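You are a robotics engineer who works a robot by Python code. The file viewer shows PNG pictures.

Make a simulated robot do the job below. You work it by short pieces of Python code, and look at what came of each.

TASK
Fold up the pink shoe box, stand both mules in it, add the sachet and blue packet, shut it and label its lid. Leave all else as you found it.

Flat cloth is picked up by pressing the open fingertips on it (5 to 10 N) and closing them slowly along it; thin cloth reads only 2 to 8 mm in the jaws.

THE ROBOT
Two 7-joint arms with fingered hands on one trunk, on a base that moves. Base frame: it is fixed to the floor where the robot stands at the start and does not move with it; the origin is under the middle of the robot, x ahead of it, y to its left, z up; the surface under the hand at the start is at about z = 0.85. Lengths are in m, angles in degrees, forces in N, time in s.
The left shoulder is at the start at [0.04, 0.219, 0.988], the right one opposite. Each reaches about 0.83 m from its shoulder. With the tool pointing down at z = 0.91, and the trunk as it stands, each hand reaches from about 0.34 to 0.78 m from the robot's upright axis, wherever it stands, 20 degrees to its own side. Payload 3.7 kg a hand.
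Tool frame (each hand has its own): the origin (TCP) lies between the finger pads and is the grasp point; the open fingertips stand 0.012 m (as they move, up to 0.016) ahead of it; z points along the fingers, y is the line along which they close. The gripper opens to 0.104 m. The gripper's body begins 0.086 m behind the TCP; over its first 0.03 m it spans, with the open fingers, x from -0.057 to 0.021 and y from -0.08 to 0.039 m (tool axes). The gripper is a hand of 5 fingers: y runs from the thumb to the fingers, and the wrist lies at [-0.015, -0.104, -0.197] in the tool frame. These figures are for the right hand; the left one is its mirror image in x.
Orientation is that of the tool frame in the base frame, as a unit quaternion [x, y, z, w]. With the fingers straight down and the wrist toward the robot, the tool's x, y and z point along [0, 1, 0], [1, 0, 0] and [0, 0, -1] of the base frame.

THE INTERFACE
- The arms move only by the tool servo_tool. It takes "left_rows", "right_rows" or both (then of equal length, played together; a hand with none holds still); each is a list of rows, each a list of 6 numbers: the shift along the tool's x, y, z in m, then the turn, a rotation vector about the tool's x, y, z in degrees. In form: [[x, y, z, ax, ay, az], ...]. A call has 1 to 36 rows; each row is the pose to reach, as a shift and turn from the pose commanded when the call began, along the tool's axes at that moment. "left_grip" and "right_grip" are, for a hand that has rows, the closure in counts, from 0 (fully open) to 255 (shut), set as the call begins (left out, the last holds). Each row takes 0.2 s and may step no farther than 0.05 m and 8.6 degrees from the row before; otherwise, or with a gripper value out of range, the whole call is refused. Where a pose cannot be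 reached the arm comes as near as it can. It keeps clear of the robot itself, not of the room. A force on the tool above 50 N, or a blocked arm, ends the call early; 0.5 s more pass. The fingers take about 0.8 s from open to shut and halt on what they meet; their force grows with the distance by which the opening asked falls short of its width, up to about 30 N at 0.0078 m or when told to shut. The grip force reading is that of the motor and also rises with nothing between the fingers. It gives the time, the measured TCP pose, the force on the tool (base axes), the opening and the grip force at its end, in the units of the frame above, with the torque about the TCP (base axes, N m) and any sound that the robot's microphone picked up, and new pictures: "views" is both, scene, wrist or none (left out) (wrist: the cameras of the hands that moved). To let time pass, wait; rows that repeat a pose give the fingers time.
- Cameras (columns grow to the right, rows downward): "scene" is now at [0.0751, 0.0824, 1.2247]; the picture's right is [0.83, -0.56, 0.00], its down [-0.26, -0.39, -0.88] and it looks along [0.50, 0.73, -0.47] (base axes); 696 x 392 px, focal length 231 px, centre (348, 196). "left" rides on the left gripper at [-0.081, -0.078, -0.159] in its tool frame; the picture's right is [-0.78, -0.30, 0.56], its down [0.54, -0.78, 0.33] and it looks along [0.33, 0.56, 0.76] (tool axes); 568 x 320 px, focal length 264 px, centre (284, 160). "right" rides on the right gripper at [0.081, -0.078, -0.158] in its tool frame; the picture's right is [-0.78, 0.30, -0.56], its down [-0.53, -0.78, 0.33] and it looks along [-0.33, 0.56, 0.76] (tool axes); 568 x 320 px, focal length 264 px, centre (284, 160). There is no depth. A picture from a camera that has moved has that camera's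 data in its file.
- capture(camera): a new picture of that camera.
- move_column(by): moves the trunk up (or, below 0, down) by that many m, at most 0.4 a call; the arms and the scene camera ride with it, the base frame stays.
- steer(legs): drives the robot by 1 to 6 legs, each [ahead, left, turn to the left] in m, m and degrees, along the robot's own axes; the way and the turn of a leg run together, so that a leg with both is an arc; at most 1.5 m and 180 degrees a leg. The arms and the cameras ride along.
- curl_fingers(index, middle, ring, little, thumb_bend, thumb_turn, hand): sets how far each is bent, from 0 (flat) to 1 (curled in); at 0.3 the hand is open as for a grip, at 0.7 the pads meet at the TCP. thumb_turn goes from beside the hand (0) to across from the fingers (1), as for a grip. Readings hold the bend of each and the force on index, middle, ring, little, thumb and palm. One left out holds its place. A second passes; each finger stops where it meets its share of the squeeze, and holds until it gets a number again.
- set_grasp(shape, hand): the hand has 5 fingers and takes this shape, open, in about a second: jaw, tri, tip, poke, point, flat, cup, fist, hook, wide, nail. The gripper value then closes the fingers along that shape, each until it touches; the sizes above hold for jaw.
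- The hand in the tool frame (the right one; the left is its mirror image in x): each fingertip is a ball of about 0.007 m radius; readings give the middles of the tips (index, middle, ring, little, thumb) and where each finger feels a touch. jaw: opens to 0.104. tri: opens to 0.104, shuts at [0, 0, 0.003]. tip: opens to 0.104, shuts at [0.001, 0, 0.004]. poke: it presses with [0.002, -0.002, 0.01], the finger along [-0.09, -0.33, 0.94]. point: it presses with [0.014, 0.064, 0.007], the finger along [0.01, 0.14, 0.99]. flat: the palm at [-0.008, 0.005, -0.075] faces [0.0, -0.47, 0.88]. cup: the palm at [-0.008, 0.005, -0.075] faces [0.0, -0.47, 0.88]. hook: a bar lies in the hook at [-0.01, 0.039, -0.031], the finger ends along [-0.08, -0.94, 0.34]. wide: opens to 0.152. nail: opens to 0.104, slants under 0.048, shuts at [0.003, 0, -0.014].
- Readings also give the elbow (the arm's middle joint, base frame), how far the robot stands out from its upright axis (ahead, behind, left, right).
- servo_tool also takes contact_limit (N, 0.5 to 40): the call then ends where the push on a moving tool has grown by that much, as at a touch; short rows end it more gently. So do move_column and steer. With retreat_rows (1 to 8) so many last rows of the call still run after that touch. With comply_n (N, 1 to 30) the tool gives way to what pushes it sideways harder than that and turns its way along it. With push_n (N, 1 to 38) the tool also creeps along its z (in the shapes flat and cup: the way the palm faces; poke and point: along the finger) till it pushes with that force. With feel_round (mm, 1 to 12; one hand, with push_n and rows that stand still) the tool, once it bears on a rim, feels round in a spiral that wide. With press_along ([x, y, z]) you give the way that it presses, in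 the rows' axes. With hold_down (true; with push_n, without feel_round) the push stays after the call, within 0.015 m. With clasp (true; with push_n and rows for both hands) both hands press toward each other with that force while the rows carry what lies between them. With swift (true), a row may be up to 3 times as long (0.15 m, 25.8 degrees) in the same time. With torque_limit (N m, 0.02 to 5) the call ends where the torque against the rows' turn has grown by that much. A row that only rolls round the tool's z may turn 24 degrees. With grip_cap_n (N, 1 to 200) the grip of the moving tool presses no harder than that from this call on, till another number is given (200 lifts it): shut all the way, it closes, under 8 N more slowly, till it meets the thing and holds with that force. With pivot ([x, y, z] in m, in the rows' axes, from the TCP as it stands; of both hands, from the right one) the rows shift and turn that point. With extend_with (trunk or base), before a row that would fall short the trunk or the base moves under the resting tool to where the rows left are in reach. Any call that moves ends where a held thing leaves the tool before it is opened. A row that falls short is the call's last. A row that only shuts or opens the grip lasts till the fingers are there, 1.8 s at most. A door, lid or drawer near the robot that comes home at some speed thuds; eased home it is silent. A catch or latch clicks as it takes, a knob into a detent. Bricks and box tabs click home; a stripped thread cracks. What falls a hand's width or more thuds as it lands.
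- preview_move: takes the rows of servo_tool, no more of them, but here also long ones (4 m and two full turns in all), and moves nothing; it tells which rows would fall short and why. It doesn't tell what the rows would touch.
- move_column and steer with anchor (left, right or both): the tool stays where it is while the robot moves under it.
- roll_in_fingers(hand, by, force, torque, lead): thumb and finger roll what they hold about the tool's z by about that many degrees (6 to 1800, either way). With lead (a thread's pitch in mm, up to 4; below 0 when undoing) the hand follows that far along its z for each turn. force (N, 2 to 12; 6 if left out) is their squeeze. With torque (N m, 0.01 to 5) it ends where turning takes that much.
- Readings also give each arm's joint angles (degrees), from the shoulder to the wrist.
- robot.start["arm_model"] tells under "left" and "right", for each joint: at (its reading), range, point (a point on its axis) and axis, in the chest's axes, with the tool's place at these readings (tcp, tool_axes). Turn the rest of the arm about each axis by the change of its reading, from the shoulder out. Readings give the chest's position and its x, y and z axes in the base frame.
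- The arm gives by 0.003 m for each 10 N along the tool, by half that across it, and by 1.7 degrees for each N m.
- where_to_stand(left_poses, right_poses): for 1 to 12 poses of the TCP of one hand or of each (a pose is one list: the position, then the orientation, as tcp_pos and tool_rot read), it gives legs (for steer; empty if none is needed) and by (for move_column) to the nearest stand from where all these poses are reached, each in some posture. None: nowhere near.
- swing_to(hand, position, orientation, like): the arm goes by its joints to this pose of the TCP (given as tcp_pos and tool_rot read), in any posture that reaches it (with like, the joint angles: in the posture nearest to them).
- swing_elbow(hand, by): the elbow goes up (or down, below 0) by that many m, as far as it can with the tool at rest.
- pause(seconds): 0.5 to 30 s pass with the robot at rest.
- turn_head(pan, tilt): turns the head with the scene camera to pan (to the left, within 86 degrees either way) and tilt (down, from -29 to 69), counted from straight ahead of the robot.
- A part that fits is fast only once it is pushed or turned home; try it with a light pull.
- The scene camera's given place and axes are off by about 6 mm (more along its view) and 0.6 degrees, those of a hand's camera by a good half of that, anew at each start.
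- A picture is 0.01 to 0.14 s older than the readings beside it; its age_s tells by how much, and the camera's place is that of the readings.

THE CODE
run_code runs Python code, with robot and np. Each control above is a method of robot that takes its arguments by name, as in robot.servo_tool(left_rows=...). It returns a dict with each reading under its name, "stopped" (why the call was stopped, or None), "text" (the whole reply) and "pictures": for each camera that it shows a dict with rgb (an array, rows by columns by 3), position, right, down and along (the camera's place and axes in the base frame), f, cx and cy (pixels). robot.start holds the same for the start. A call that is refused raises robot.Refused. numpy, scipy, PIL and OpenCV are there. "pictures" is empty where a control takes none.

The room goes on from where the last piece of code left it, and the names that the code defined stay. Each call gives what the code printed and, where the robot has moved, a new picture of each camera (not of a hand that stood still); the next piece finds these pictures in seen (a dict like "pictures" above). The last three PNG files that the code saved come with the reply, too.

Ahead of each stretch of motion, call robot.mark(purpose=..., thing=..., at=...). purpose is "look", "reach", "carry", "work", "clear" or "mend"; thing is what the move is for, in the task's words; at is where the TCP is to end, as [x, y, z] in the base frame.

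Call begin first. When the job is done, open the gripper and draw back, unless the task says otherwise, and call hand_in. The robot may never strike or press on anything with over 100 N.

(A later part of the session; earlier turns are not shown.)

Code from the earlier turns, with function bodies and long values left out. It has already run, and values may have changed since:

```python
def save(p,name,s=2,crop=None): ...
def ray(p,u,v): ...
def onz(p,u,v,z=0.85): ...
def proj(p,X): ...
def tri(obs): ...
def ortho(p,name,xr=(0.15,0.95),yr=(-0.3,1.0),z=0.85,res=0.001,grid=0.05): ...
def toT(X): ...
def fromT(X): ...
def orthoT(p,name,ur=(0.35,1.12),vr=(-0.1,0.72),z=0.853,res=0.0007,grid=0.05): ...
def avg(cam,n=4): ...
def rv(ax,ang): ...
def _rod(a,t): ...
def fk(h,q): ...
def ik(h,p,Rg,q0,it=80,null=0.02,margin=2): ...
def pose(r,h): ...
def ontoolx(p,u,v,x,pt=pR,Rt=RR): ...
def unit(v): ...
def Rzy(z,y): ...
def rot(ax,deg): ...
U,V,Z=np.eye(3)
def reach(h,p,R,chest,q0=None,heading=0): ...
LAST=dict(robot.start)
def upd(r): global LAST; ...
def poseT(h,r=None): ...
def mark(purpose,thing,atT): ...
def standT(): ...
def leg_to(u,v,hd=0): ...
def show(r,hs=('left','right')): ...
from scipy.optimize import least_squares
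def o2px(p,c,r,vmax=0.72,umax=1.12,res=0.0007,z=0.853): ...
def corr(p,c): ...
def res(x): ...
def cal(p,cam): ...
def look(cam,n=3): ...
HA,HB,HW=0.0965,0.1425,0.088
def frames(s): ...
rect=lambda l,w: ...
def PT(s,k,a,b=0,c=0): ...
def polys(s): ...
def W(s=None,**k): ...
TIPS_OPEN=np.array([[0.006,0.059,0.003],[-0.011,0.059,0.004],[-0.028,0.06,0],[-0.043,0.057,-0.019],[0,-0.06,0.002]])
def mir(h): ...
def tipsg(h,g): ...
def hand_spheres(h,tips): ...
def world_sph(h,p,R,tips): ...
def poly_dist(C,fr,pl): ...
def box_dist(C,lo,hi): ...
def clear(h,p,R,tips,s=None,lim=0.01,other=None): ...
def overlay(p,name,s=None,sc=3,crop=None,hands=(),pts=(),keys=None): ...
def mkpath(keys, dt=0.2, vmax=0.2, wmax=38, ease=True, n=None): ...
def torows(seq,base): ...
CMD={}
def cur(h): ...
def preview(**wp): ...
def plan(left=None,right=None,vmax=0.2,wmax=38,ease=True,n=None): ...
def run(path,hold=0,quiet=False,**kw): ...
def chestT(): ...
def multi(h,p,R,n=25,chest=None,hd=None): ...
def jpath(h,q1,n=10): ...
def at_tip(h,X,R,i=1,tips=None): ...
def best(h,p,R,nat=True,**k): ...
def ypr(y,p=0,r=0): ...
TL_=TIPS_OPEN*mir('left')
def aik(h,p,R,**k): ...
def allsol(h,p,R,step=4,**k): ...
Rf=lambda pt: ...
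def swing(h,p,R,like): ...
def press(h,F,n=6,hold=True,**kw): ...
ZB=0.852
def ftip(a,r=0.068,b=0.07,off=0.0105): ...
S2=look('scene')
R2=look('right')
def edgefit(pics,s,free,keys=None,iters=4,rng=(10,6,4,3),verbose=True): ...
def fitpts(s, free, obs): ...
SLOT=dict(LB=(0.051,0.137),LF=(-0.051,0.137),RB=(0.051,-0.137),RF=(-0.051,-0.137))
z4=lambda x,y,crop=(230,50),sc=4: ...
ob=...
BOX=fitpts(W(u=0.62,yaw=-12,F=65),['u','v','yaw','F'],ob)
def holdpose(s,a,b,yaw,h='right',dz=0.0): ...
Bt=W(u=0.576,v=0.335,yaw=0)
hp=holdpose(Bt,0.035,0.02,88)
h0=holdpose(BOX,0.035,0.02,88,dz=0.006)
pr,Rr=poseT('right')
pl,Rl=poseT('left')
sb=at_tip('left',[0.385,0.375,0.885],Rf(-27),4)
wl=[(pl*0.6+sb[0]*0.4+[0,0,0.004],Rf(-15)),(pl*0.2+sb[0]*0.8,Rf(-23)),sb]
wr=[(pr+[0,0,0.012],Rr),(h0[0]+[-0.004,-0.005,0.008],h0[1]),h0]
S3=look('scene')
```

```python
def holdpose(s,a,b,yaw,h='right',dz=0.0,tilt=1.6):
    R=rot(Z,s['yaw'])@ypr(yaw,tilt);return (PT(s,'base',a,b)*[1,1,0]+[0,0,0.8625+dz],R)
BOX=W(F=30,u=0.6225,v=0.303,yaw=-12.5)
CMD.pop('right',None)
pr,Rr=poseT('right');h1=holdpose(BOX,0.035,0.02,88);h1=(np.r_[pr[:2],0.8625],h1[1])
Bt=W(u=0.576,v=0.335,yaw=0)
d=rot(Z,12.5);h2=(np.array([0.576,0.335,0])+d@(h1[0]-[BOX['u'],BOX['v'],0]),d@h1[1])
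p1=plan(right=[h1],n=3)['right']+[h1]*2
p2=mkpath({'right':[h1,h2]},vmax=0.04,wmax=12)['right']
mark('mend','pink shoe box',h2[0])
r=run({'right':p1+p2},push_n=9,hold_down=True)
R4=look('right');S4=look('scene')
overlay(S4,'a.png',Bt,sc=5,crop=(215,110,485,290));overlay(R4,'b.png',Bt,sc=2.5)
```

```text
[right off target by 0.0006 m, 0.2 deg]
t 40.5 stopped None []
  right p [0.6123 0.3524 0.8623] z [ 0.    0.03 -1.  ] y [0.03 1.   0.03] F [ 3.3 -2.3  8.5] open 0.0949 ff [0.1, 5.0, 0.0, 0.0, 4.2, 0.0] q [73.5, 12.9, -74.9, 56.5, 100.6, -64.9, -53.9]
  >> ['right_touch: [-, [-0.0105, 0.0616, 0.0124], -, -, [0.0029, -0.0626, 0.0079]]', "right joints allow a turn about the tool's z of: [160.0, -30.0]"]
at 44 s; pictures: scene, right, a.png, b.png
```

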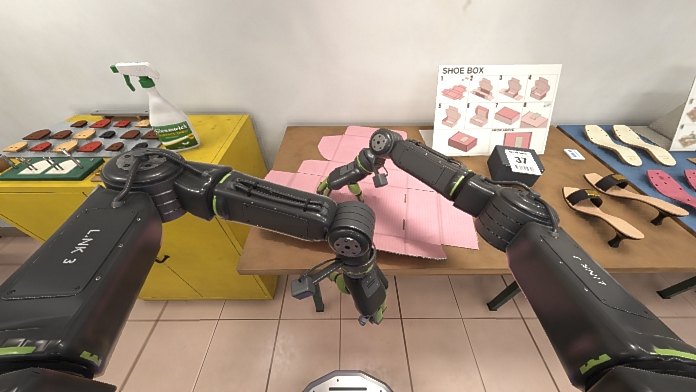

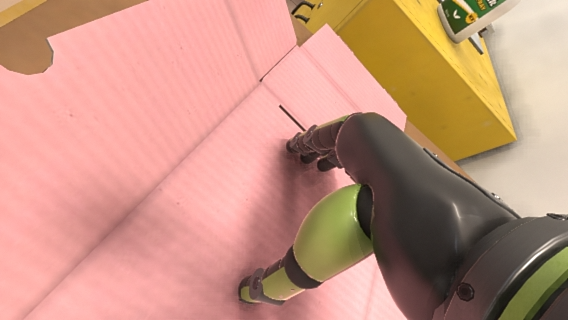

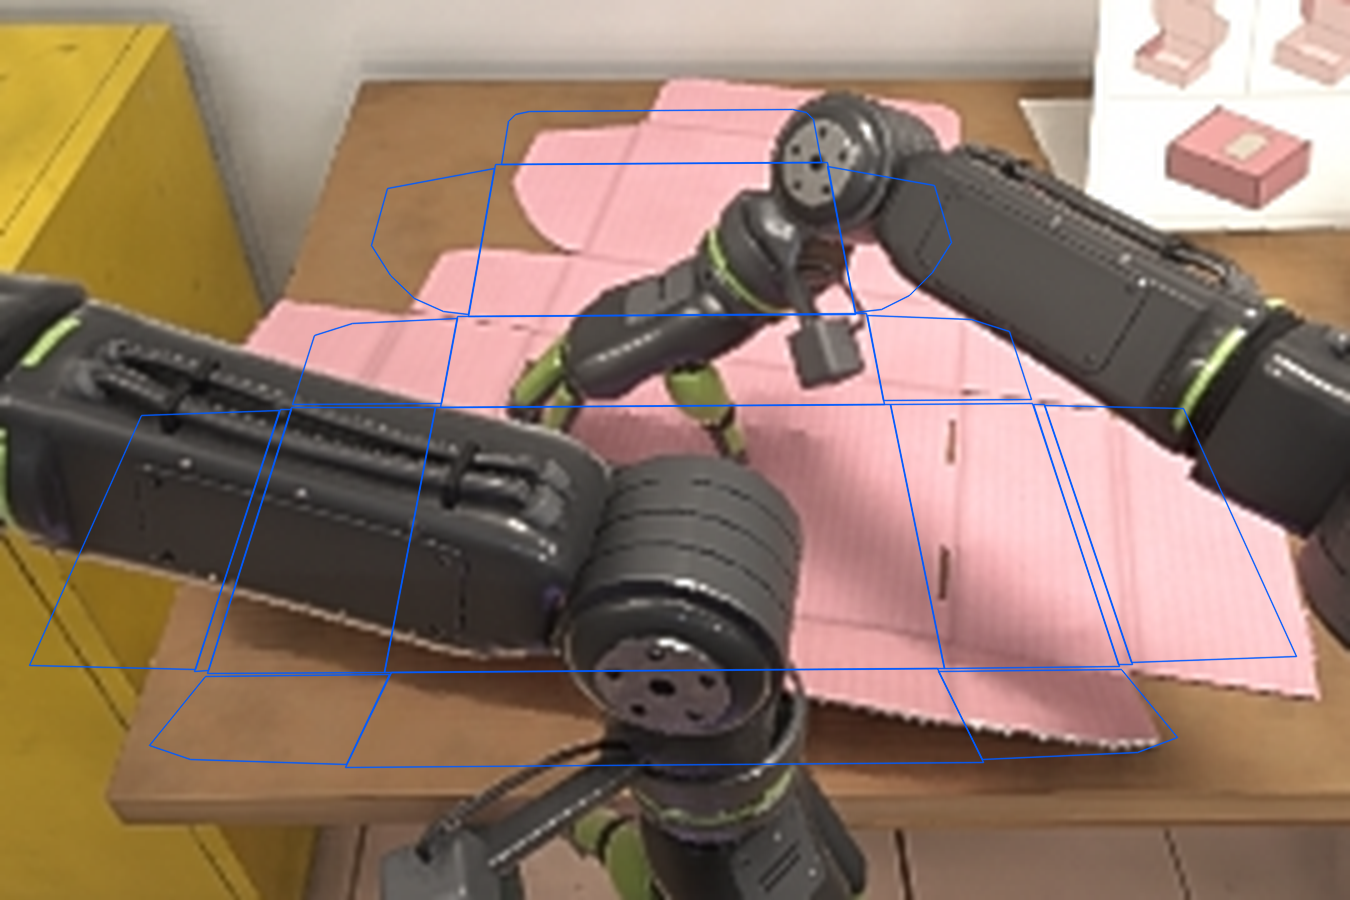

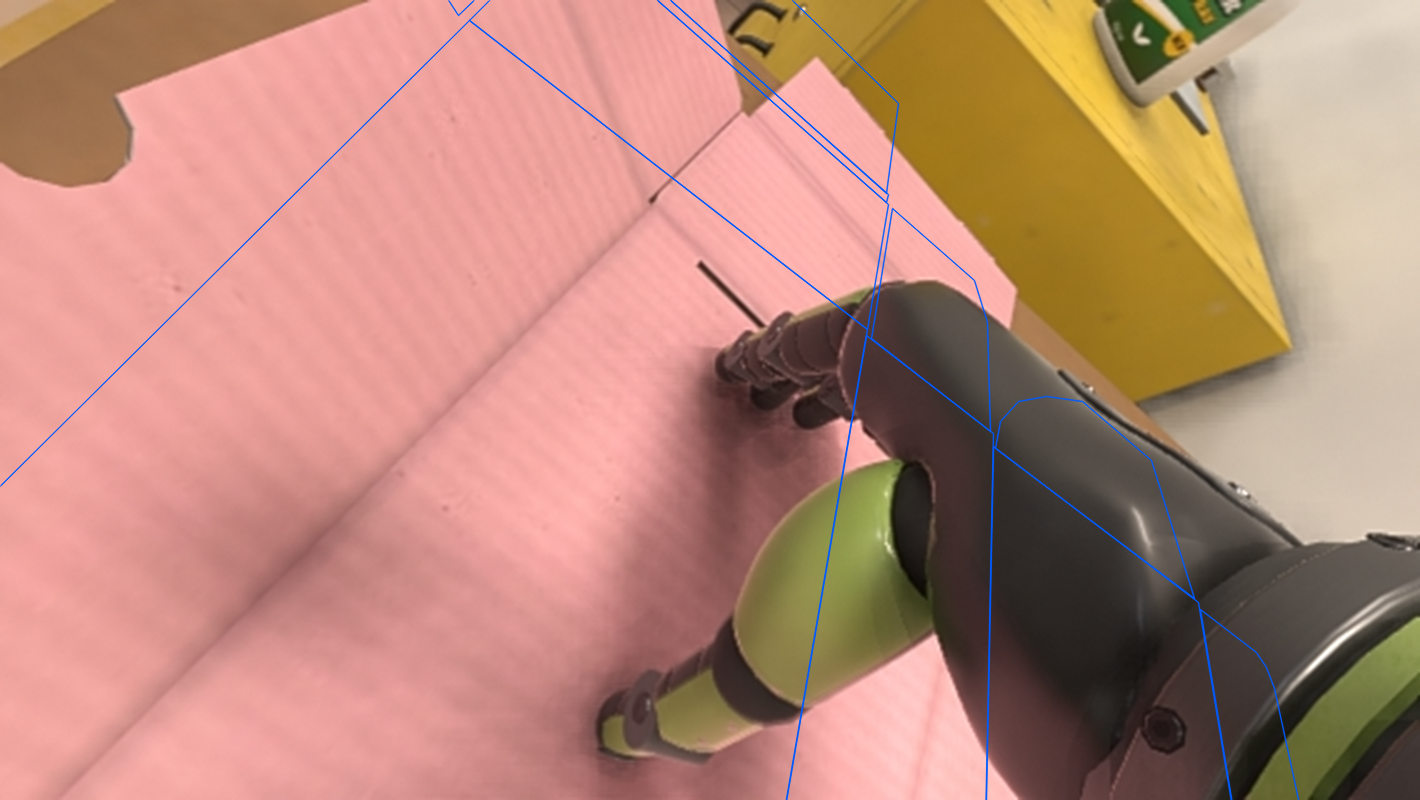

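```python
CMD.pop('right',None);pr,Rr=poseT('right')
h0=holdpose(BOX,0.03,0.0,90,dz=0.010)
mark('mend','pink shoe box',h0[0])
r=run(plan(right=[(pr+[0.004,-0.005,0.012],Rr),h0],vmax=0.12))
r=upd(robot.set_grasp(shape='wide',hand='right'));print(r['right_fingertips'],r['right_bend'],r['right_opening'])
Rw=look('right');overlay(Rw,'a.png',BOX,sc=2.5)
```

```text
[right off target by 0.0049 m, 0.2 deg]
t 46.6 stopped None []
  right p [0.6505 0.2985 0.8682] z [ 0.01  0.02 -1.  ] y [0.22 0.98 0.02] F [-0.6 -0.7 -0.7] open 0.1017 ff [0.0, 0.0, 0.0, 0.0, 0.0, 0.0] q [74.0, 17.1, -72.9, 53.5, 99.1, -63.7, -50.5]
  >> ["right joints allow a turn about the tool's z of: [160.0, -20.0]"]
[[0.0063, 0.0821, -0.0138], [-0.0105, 0.0822, -0.0129], [-0.028, 0.082, -0.0156], [-0.0439, 0.0728, -0.0322], [0.0007, -0.0829, -0.0141]] [0.15, 0.16, 0.14, 0.06, 0.0, 1.0] 0.1508
at 48 s; pictures: scene, right, a.png
```

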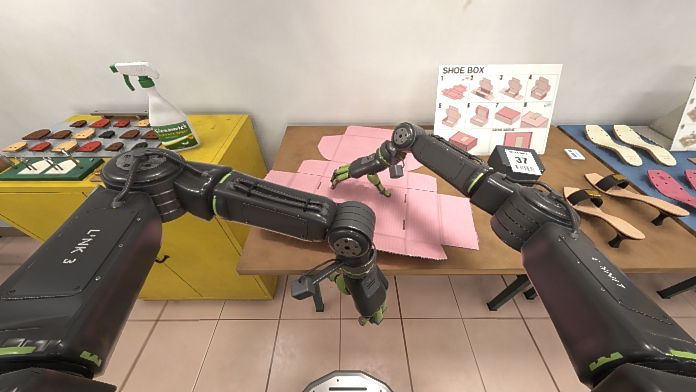

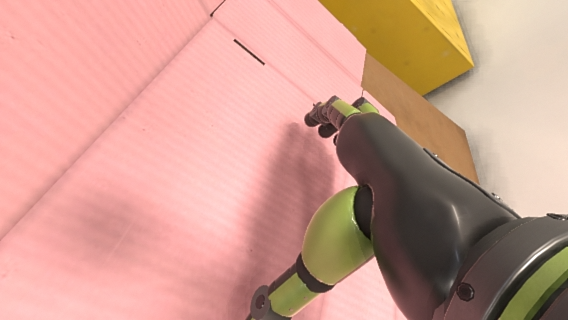

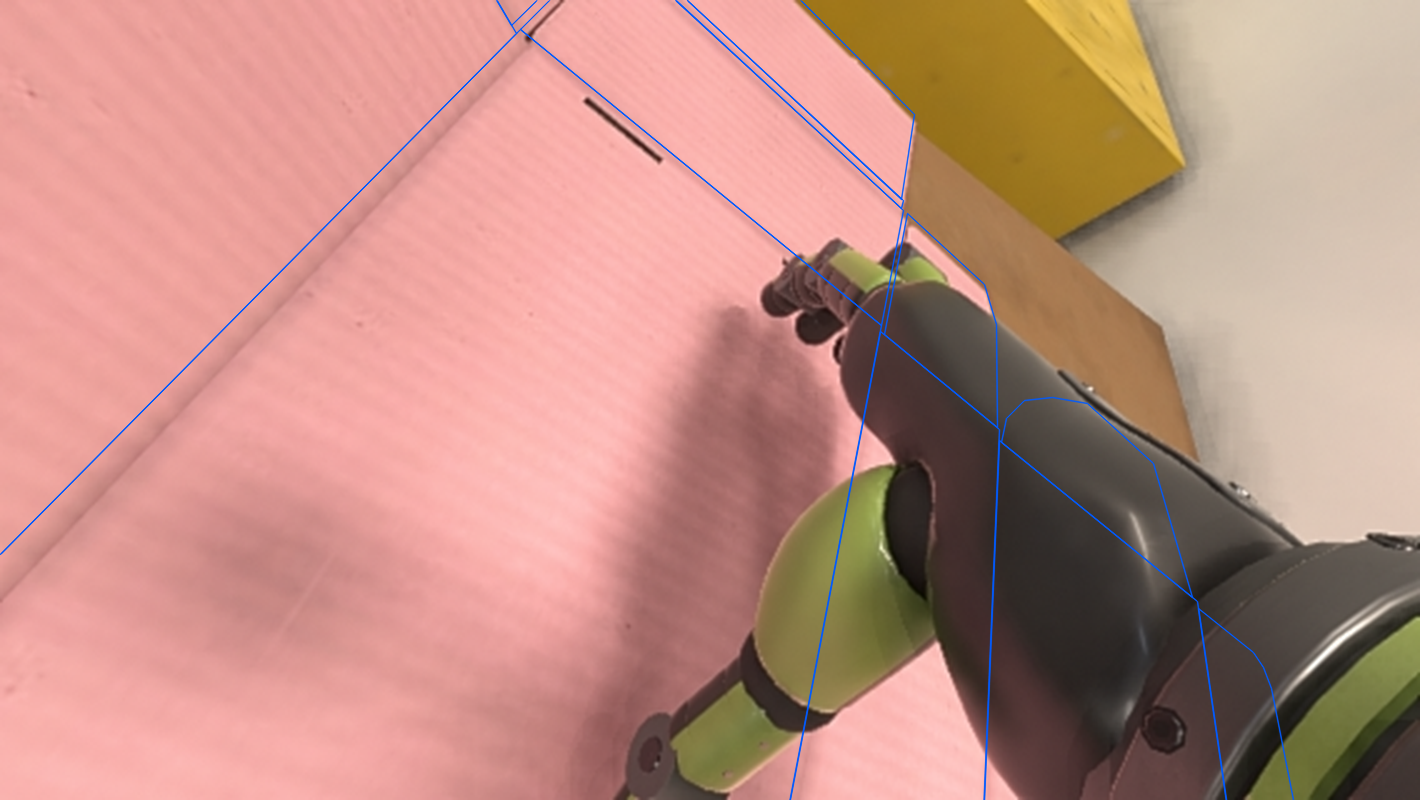

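```python
def holdw(s,a,b,yaw,dz=0.0,tilt=0.5):
    R=rot(Z,s['yaw'])@ypr(yaw,tilt);return (PT(s,'base',a,b)*[1,1,0]+[0,0,0.846+dz],R)
mark('mend','pink shoe box',holdw(BOX,0.03,0,90)[0])
r=run(plan(right=[holdw(BOX,0.03,0,90,dz=0.003)],vmax=0.08))
Bt=W(u=0.585,v=0.34,yaw=0)
h1=holdw(BOX,0.03,0,90,dz=0.003);h2=holdw(Bt,0.03,0,90,dz=0.003)
p2=mkpath({'right':[h1,h2]},vmax=0.05,wmax=12)['right']
mark('mend','pink shoe box',h2[0])
r=run({'right':[h1]*4+p2},push_n=9,hold_down=True);print(r['right_fingertips'])
R4=look('right',1);S4=look('scene',2)
overlay(S4,'a.png',Bt,sc=5,crop=(215,110,485,290));overlay(R4,'b.png',Bt,sc=2.5)
```

```text
t 48.6 stopped None []
  right p [0.6531 0.2957 0.8488] z [-0.  0. -1.] y [0.22 0.98 0.  ] F [-0.3 -0.2 -0.3] open 0.1517 ff [0.0, 0.0, 0.1, 0.1, 0.1, 0.0] q [72.7, 16.0, -73.1, 51.4, 98.2, -63.1, -52.1]
  >> ["right joints allow a turn about the tool's z of: [150.0, -20.0]"]
  [right off target by 0.0049 m, 0.9 deg]
t 51.2 stopped None []
  right p [0.6175 0.3385 0.8451] z [ 0.    0.02 -1.  ] y [0.01 1.   0.02] F [ 2.4 -2.8 10. ] open 0.1517 ff [0.1, 5.8, 0.0, 0.1, 5.0, 0.0] q [71.2, 12.5, -72.3, 53.2, 98.9, -66.8, -58.5]
  >> ['right_touch: [-, [-0.0095, 0.0864, -0.006], -, -, [0.0002, -0.0844, -0.0081]]', "right joints allow a turn about the tool's z of: [160.0, -20.0]"]
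[[0.0063, 0.0821, -0.0138], [-0.011, 0.0831, -0.0132], [-0.0281, 0.0836, -0.0178], [-0.0451, 0.0777, -0.0377], [-0.0001, -0.0841, -0.0145]]
at 51 s; pictures: scene, right, a.png, b.png
```

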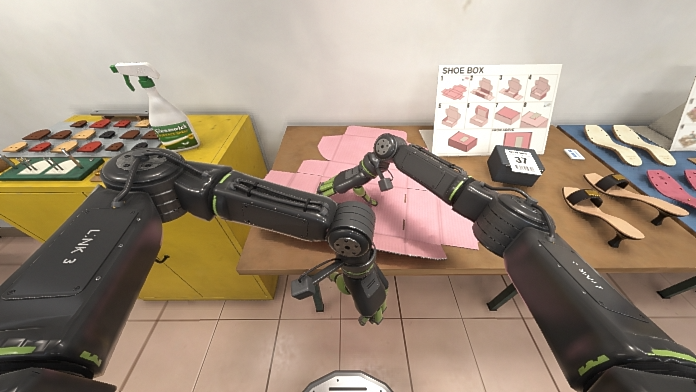

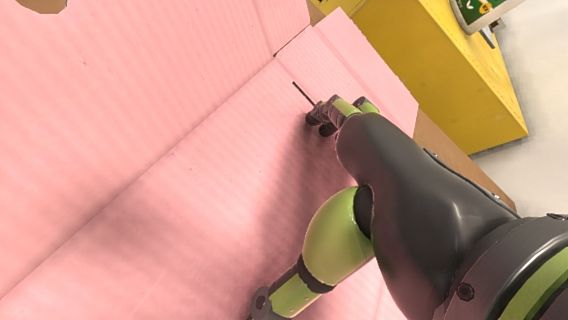

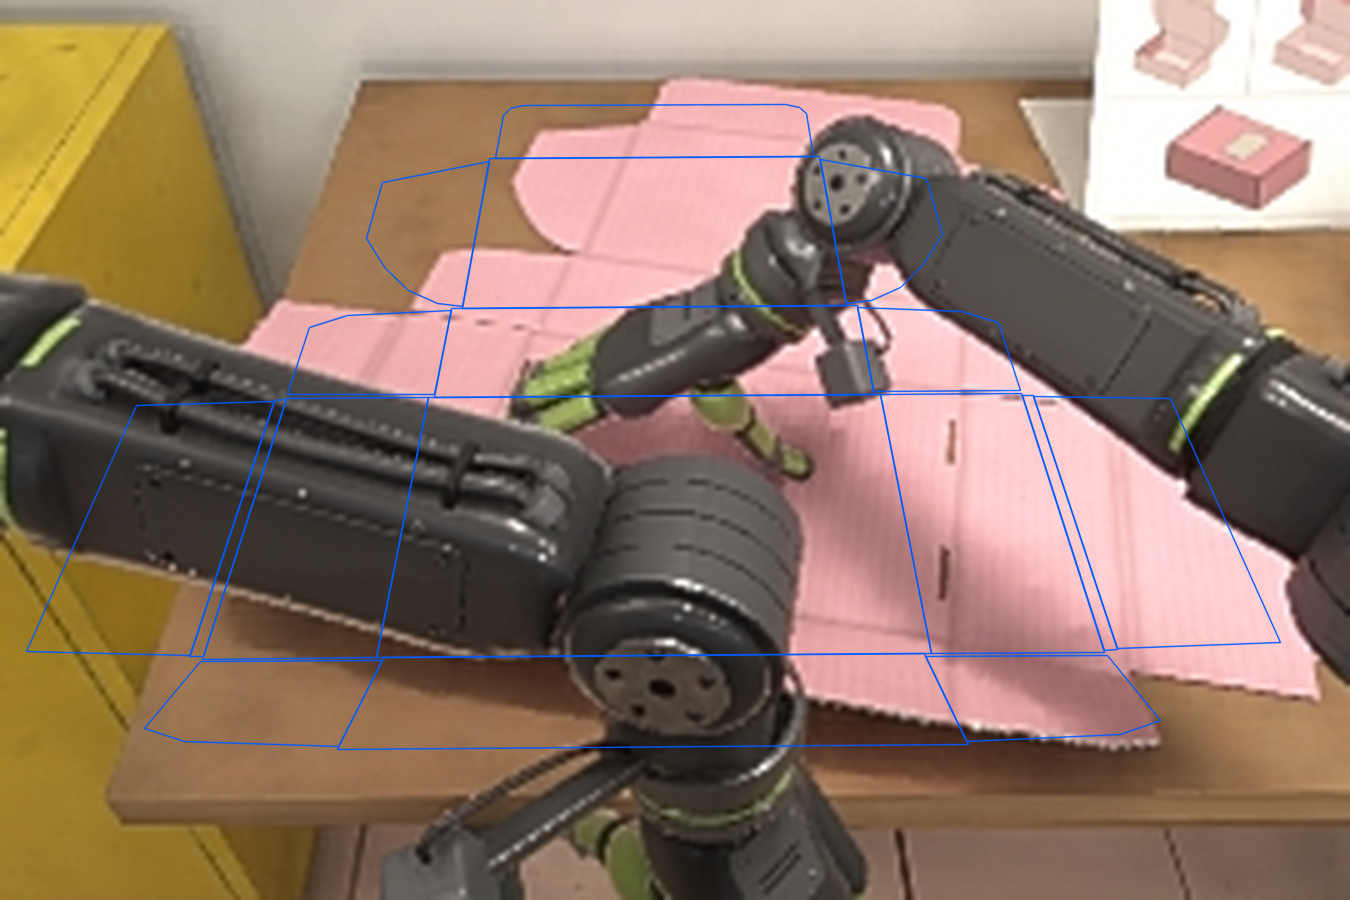

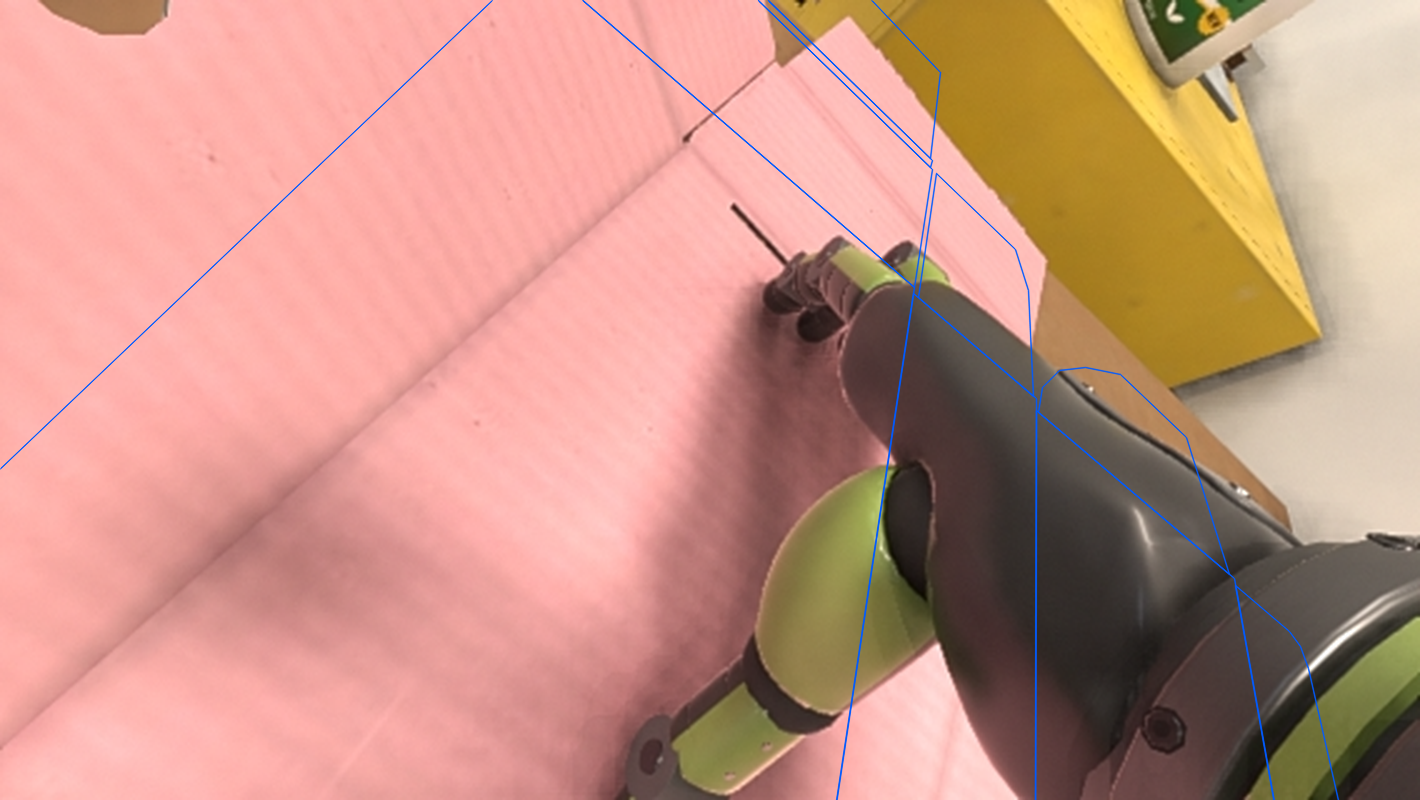

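```python
TW=np.array(LAST['right_fingertips'])
hp=holdw(BOX,0.035,0.0,92)
print(best('right',*hp))
outs=[]
for yw in(-135,-147,-160):
  for pt in(-5,-12,-20):
    for rl in(-20,-10,0,10,20):
      for b in(0.05,0.065):
        s=W(BOX,F=125);R=ypr(yw,pt,rl);p,_=at_tip('left',PT(s,'F',0.068,b,-0.0105),R,4)
        c=clear('left',p,R,TL_,s,0.006,('right',*hp,TW));c.pop('thumb_tip>F',None)
        if not c:outs.append((best('left',p,R)[0],yw,pt,rl,b))
print(sorted(outs,reverse=True))
```

```text
(38, array([ 80.,  15., -92.,  47., 118., -57., -60.]), array([0.4 , 0.05, 1.09]))
[(49, -135, -12, 20, 0.065), (49, -147, -20, 20, 0.065), (48, -135, -5, 20, 0.065), (48, -135, -5, 20, 0.05), (47, -135, -12, 20, 0.05), (47, -135, -20, 20, 0.065), (47, -147, -12, 20, 0.065), (47, -147, -12, 20, 0.05), (47, -147, -20, 20, 0.05), (46, -160, -20, 20, 0.05), (45, -135, -20, 20, 0.05), (45, -160, -20, 20, 0.065), (43, -135, -12, 10, 0.065), (43, -147, -5, 20, 0.065), (43, -147, -5, 20, 0.05), (42, -135, -5, 10, 0.065), (42, -147, -20, 10, 0.065), (41, -135, -5, 10, 0.05), (41, -135, -12, 10, 0.05), (41, -135, -20, 10, 0.065), (41, -147, -12, 10, 0.065), (41, -160, -12, 20, 0.065), (41, -160, -12, 20, 0.05), (41, -160, -20, 10, 0.065), (40, -147, -12, 10, 0.05), (40, -147, -20, 10, 0.05), (40, -160, -20, 10, 0.05), (39, -135, -20, 10, 0.05), (39, -160, -12, 10, 0.05), (38, -160, -12, 10, 0.065), (37, -160, -5, 20, 0.05), (36, -147, -5, 10, 0.065), (36, -147, -5, 10, 0.05), (36, -160, -5, 20, 0.065), (35, -135, -20, 0, 0.065), (35, -147, -20, 0, 0.065), (35, -160, -20, 0, 0.065), (34, -135, -5, 0, 0.065), (34, -147, -12, 0, 0.065), (33, -147, -12, 0, 0.05), (33, -147, -20, 0, 0.05), (33, -160, -20, 0, 0.05), (32, -160, -12, 0, 0.065), (32, -160, -12, 0, 0.05), (31, -147, -5, 0, 0.05), (31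, -160, -5, 10, 0.065), (31, -160, -5, 10, 0.05), (30, -147, -5, 0, 0.065), (26, -160, -5, 0, 0.065), (24, -160, -5, 0, 0.05), (-1, -147, -5, -10, 0.065), (-1, -147, -12, -10, 0.065), (-1, -147, -20, -10, 0.065), (-1, -160, -5, -10, 0.065), (-1, -160, -5, -10, 0.05), (-1, -160, -5, -20, 0.065), (-1, -160, -12, -10, 0.065), (-1, -160, -12, -10, 0.05), (-1, -160, -12, -20, 0.065), (-1, -160, -20, -10, 0.065), (-1, -160, -20, -10, 0.05)]
at 51 s; pictures: none, as the robot has not moved
```

```python
def unpress(h,F):
    p,R=poseT(h);CMD[h]=(p+R[:,2]*F*0.0003,R)
unpress('right',10)
pr,Rr=poseT('right');hp=holdw(BOX,0.035,0.0,92,dz=0.002)
bb=0.055
angs=[30,45,62,80,100,122];att=[(-142,-27,3),(-142,-26,5),(-142,-23,8),(-142,-19,11),(-142,-15,14),(-142,-12,16)]
fold=[at_tip('left',PT(W(BOX,F=a),'F',0.068,bb,-0.0115),ypr(*t),4) for a,t in zip(angs,att)]
pre=[at_tip('left',PT(W(BOX,F=30),'F',0.105,bb,-0.028),ypr(-140,-27,2),4)]
pre[0]=(pre[0][0]+[0,0,0.0],pre[0][1])
for (p,R),a in zip(pre+fold,[30]+angs):print(a,p.round(3),clear('left',p,R,TL_,W(BOX,F=a),0.006,('right',*hp,TW)))
r=preview(left=pre+fold)
```

```text
30 [0.396 0.365 0.855] {}
30 [0.434 0.358 0.851] {'thumb>F': -9, 'thumb_tip>F': -4, 'mid_tip>table': 6, 'ring>table': 1, 'ring_tip>table': -3, 'lit_tip>table': -6}
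45 [0.442 0.356 0.867] {'thumb>F': -4, 'thumb_tip>F': -1, 'mid_tip>table': -2, 'ring_tip>table': -10, 'lit_tip>table': 6}
62 [0.455 0.352 0.885] {'thumb>F': 3, 'thumb_tip>F': 2, 'idx_tip>table': 2, 'mid_tip>table': 3}
80 [0.472 0.348 0.899] {'thumb_tip>F': 3}
100 [0.494 0.342 0.907] {'thumb_tip>F': 4}
122 [0.519 0.336 0.905] {'thumb_tip>F': 3}
every row is in reach
left fingertips at the last pose, as now bent (base frame): [[0.3, 0.478, 0.888], [0.314, 0.469, 0.892], [0.327, 0.46, 0.9], [0.334, 0.454, 0.922], [0.357, 0.578, 0.916]]
at 51 s; pictures: scene
```

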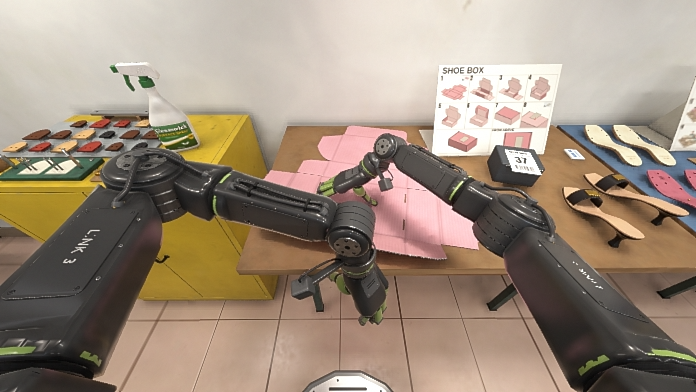

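```python
angs=[33,45,62,80,100,122];att=[(-145,-18,-4),(-145,-14,-2),(-144,-12,3),(-143,-12,9),(-142,-12,14),(-142,-12,16)]
fold=[at_tip('left',PT(W(BOX,F=a),'F',0.070,bb,-0.0115-(0.006 if a<50 else 0)),ypr(*t),4) for a,t in zip(angs,att)]
pre=[at_tip('left',PT(W(BOX,F=30),'F',0.100,bb,-0.030),ypr(-143,-22,-3),4)]
ok=True
for (p,R),a in zip(pre+fold,[30]+angs):
    c=clear('left',p,R,TL_,W(BOX,F=a),0.006,('right',*hp,TW));print(a,p.round(3),c)
    ok&=not any(('table' in k or 'other' in k) and v<3 for k,v in c.items())
if ok:
    mark('reach','front wall of the pink shoe box',pre[0][0])
    r=run(plan(left=[(cur('left')[0]*0.5+pre[0][0]*0.5,ypr(-139,-25,-1))]+pre,right=[((pr+hp[0])/2+[0,0,0.005],hp[1]),hp],vmax=0.08))
    mark('work','front wall of the pink shoe box',fold[-1][0])
    r=press('right',17,n=4)
    r=run(plan(left=fold,vmax=0.06),hold=2);show(r,['right'])
    R5=look('right',1);S5=look('scene',2)
    overlay(S5,'a.png',W(BOX,F=122),sc=5,crop=(215,110,485,290));overlay(R5,'b.png',W(BOX,F=122),sc=2.5)
```

```text
30 [0.396 0.366 0.855] {}
33 [0.426 0.359 0.859] {'thumb>F': -7, 'thumb_tip>F': 1, 'lit_tip>table': 5}
45 [0.432 0.357 0.877] {'thumb>F': -3, 'thumb_tip>F': 2}
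62 [0.45  0.352 0.898] {'thumb>F': 0, 'thumb_tip>F': 0}
80 [0.47  0.347 0.908] {'thumb_tip>F': 4}
100 [0.494 0.341 0.912] {'thumb_tip>F': 3}
122 [0.52  0.336 0.907] {'thumb_tip>F': 3}
t 52.7 stopped None []
  left p [0.3984 0.3659 0.8547] z [ 0.26  0.27 -0.93] y [-0.74 -0.56 -0.37] F [-0.7  0.4  0.3] open 0.0985 ff [0.1, 0.0, 0.0, 0.0, 0.0, 0.1] q [85.9, 20.5, -99.4, 106.1, 97.6, -74.6, -57.6]
  right p [0.6555 0.2972 0.8471] z [-0.  0. -1.] y [0.17 0.99 0.  ] F [0.1 0.4 2. ] open 0.1518 ff [0.0, 2.0, 0.0, 0.1, 0.0, 0.0] q [72.2, 13.0, -70.8, 45.5, 98.1, -66.1, -58.2]
  >> ['right_touch: [-, [-0.0099, 0.0878, -0.0054], -, -, -]', "left joints allow a turn about the tool's z of: [150.0, -130.0]", "right joints allow a turn about the tool's z of: [150.0, -10.0]"]
  [right off target by 0.0053 m, 1.1 deg]
t 53.9 stopped None []
  right p [0.6543 0.2977 0.8438] z [ 0.01  0.02 -1.  ] y [0.17 0.99 0.02] F [-2.5 -2.1 16.7] open 0.1518 ff [0.1, 11.0, 0.1, 0.0, 5.4, 0.0] q [71.5, 12.8, -70.2, 44.9, 98.2, -65.4, -59.2]
  >> ['left_mean force: [-0.2, -0.01, -0.02]', 'right_mean force: [-1.13, -2.69, 11.72]', 'right_touch: [-, [-0.0095, 0.0874, -0.0081], -, -, [0.0005, -0.0839, -0.0098]]', "right joints allow a turn about the tool's z of: [150.0, -10.0]"]
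t 57.6 stopped None []
  left p [0.5209 0.3387 0.908 ] z [ 0.33 -0.09 -0.94] y [-0.76 -0.61 -0.21] F [-3.6  2.3  0.6] open 0.0928 ff [0.0, 0.0, 0.1, 0.0, 3.6, 0.0] q [83.3, 22.5, -86.2, 84.5, 106.9, -73.4, -89.0]
  >> ['left_mean force: [-3.84, 0.59, 1.01]', 'left_touch: [-, -, -, -, [0.0058, -0.0575, 0.0084]]', 'right_mean force: [0.96, -1.89, 16.6]', 'right_touch: [-, [-0.0085, 0.0881, -0.0071], -, -, [0.0002, -0.0839, -0.0099]]', "left joints allow a turn about the tool's z of: [120.0, -170.0]"]
t 57.6 stopped None []
  right p [0.6553 0.2986 0.8435] z [ 0.01  0.02 -1.  ] y [0.17 0.99 0.02] F [ 0.7 -0.6 16.6] open 0.1518 ff [0.0, 11.4, 0.0, 0.0, 5.5, 0.0] q [71.5, 12.7, -70.1, 44.7, 98.2, -65.2, -59.3]
at 59 s; pictures: scene, right, left, a.png, b.png
```

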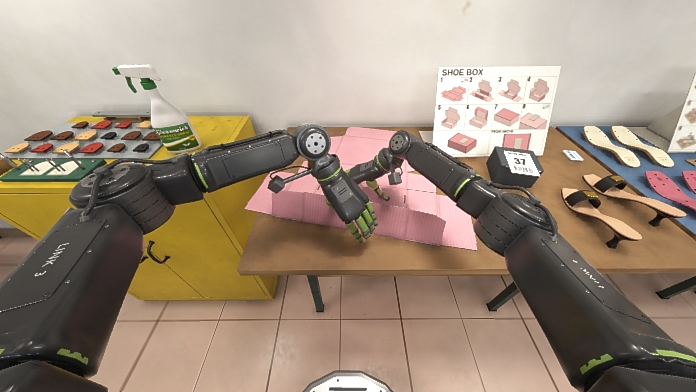

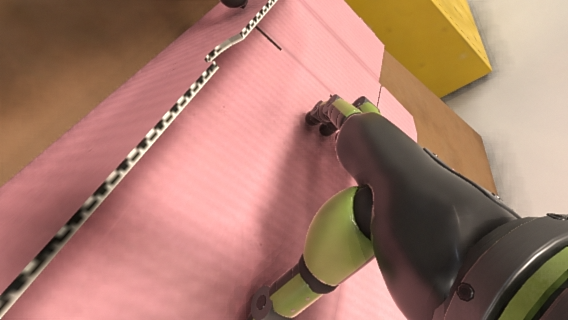

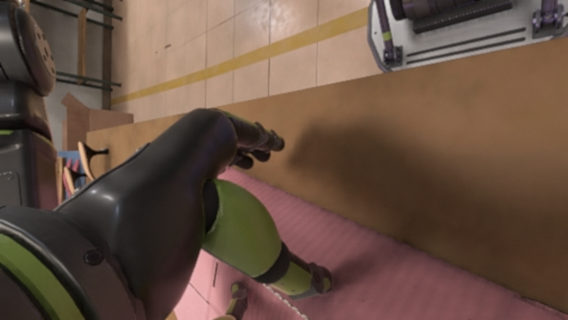

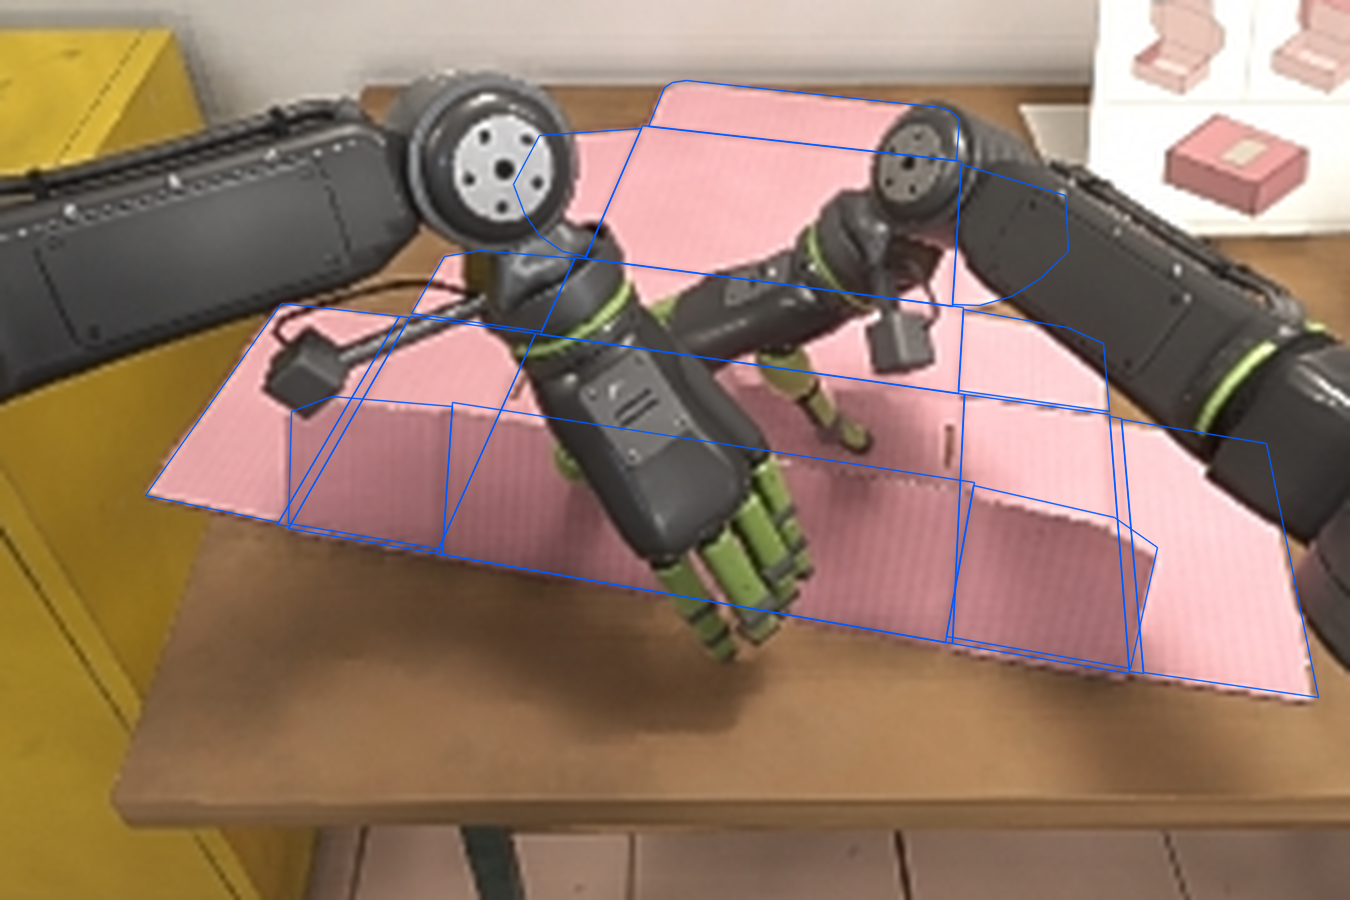

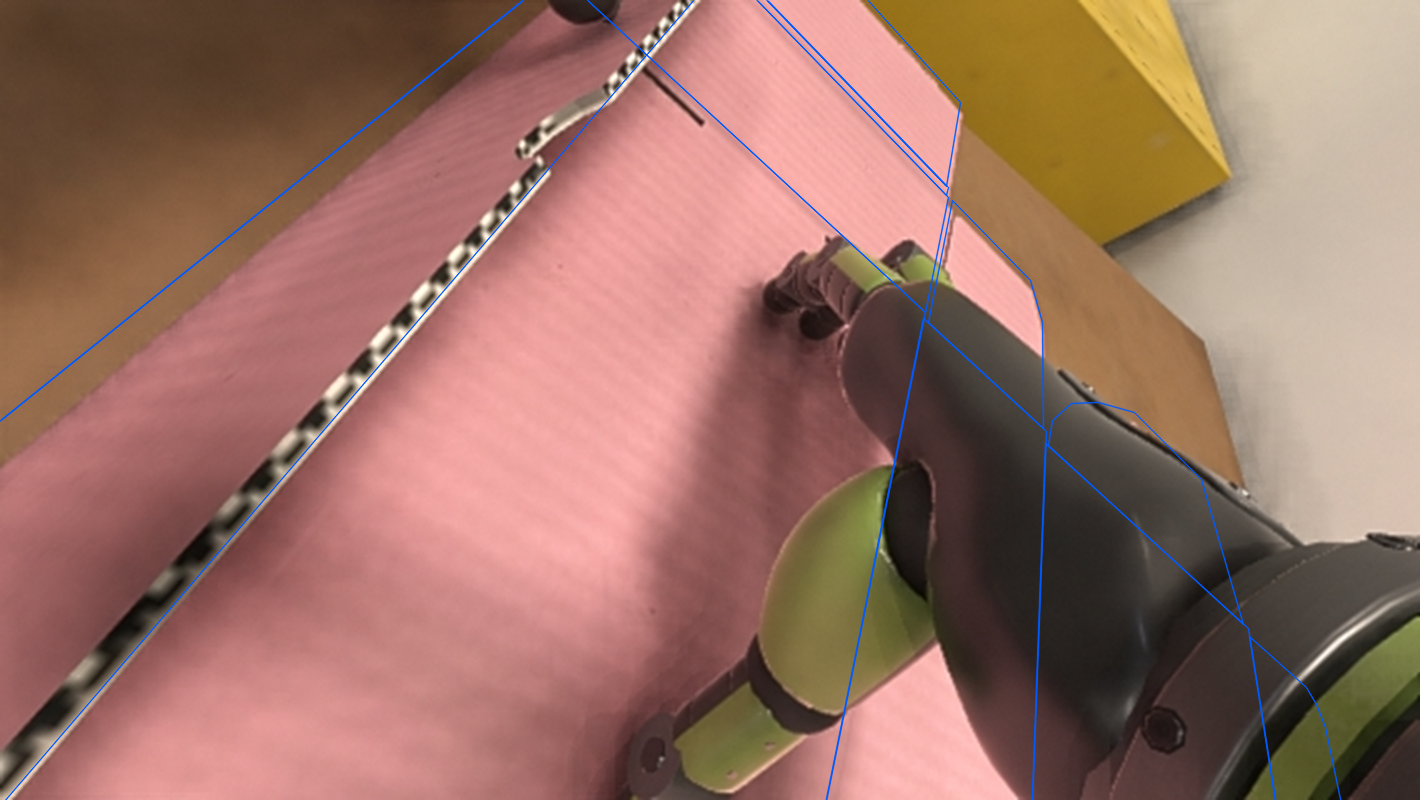

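```python
BOX=W(F=90,u=0.622,v=0.304,yaw=-12.6)
BC=W(u=0.485,v=0.418,yaw=0)
def onF(s,b,r,pt=8,rl=18,yw=-180,c=-0.0015):
    R=rot(Z,s['yaw'])@rot(U,rl)@rot(V,-pt)@ypr(yw);return (PT(s,'F',r,b,c),R)
for rl in(-25,-15,0,15):
    for s in(BOX,BC):
        p,R=onF(s,0.085,0.062,rl=rl);print(rl,R[:,2].round(2),best('left',p,R),clear('left',p,R,tipsg('left',245),s,0.003))
```

```text
-25 [ 0.04 -0.44 -0.9 ] (13, array([  89.,   18.,  -97.,   57.,  127., -100., -159.]), array([0.4 , 0.63, 1.14])) {'idx_tip>F': 2, 'mid_tip>F': 2, 'thumb_tip>F': 1}
-25 [ 0.14 -0.42 -0.9 ] (33, array([  94.,   56., -103.,  111.,  126.,  -81., -138.]), array([0.28, 0.8 , 1.16])) {'idx_tip>F': 2, 'mid_tip>F': 2, 'thumb_tip>F': 1}
-15 [ 0.08 -0.28 -0.96] (17, array([  94.,   14., -107.,   58.,  128.,  -98., -155.]), array([0.4 , 0.61, 1.17])) {'idx_tip>F': 2, 'mid_tip>F': 2, 'thumb_tip>F': 1}
-15 [ 0.14 -0.26 -0.96] (32, array([  99.,   50., -108.,  112.,  124.,  -82., -129.]), array([0.31, 0.78, 1.18])) {'idx_tip>F': 2, 'mid_tip>F': 2, 'thumb_tip>F': 1}
0 [ 0.14 -0.03 -0.99] (10, array([  93.,    8., -103.,   57.,  116., -105., -144.]), array([0.41, 0.58, 1.17])) {'idx_tip>F': 2, 'mid_tip>F': 2, 'thumb_tip>F': 1}
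0 [ 0.14  0.   -0.99] (30, array([ 107.,   39., -117.,  111.,  124.,  -83., -118.]), array([0.34, 0.74, 1.22])) {'idx_tip>F': 2, 'mid_tip>F': 2, 'thumb_tip>F': 1}
15 [ 0.19  0.22 -0.96] (-1, None, None) {'idx_tip>F': 2, 'mid_tip>F': 2, 'thumb_tip>F': 1}
15 [ 0.14  0.26 -0.96] (25, array([ 106.,   29., -117.,  107.,  122.,  -90., -107.]), array([0.37, 0.69, 1.22])) {'idx_tip>F': 2, 'mid_tip>F': 2, 'thumb_tip>F': 1}
at 59 s; pictures: none, as the robot has not moved
```

```python
unpress('right',17);pr,Rr=cur('right')
PK=dict(pt=12,rl=-20)
w1=at_tip('left',PT(BOX,'F',0.078,0.06,-0.020),ypr(-148,-12,17),4)
w2=at_tip('left',PT(BOX,'F',0.108,0.07,-0.016),ypr(-165,-12,19),4)
w3=onF(BOX,0.085,0.112,**PK)
wl=[w1,w2,w3];wr=[(pr,Rr),(pr+[-0.01,-0.03,0.045],Rr),(np.array([0.56,0.17,0.95]),ypr(88))]
path=plan(left=wl,right=wr,vmax=[0.07,0.12,0.15])
for i,(a,b) in enumerate(zip(path['left'],path['right'])):print(i,clear('left',*a,TL_,BOX,0.004,('right',*b,TW)))
r=preview(left=wl+[onF(BOX,0.085,0.062,**PK),onF(BC,0.085,0.062,**PK)],right=wr+[wr[-1]]*2)
if 'fall short' not in r['text']:
    mark('reach','front wall of the pink shoe box',w3[0])
    r=run(path)
    L6=look('left',1);S6=look('scene',2);R6=look('right',1)
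    overlay(S6,'a.png',BOX,sc=5,crop=(215,110,485,290));overlay(L6,'b.png',BOX,sc=2.5);overlay(R6,'c.png',BOX,sc=2.5)
```

```text
0 {'thumb>F': -2}
1 {'thumb>F': -1, 'thumb_tip>F': -6}
2 {'thumb_tip>F': 2}
3 {}
4 {}
5 {}
6 {}
7 {}
8 {}
9 {}
10 {}
11 {}
12 {}
every row is in reach
left fingertips at the last pose, as now bent (base frame): [[0.088, 0.597, 0.898], [0.095, 0.582, 0.903], [0.099, 0.568, 0.912], [0.102, 0.561, 0.935], [0.185, 0.646, 0.922]]
right fingertips at the last pose, as now bent (base frame): [[0.399, 0.465, 0.962], [0.414, 0.473, 0.961], [0.429, 0.48, 0.965], [0.447, 0.481, 0.985], [0.469, 0.315, 0.968]]
t 64.8 stopped None []
  left p [0.5473 0.4086 0.9627] z [ 0.12 -0.37 -0.92] y [-0.97  0.14 -0.19] F [-0.4 -0.4  0.3] open 0.1038 ff [0.1, 0.0, 0.1, 0.0, 0.0, 0.1] q [87.6, 20.0, -81.8, 64.3, 115.4, -106.2, -146.6]
  right p [0.5599 0.1692 0.9498] z [-0.01 -0.02 -1.  ] y [ 0.04  1.   -0.02] F [ 0.3 -1.1  1.2] open 0.1518 ff [0.1, 0.1, 0.0, 0.0, 0.0, 0.0] q [74.0, 42.2, -65.0, 82.5, 104.3, -79.7, -51.6]
  >> ["left joints allow a turn about the tool's z of: [40.0, -130.0]", "right joints allow a turn about the tool's z of: [230.0, -120.0]"]
at 65 s; pictures: scene, right, left, a.png, b.png, c.png
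```

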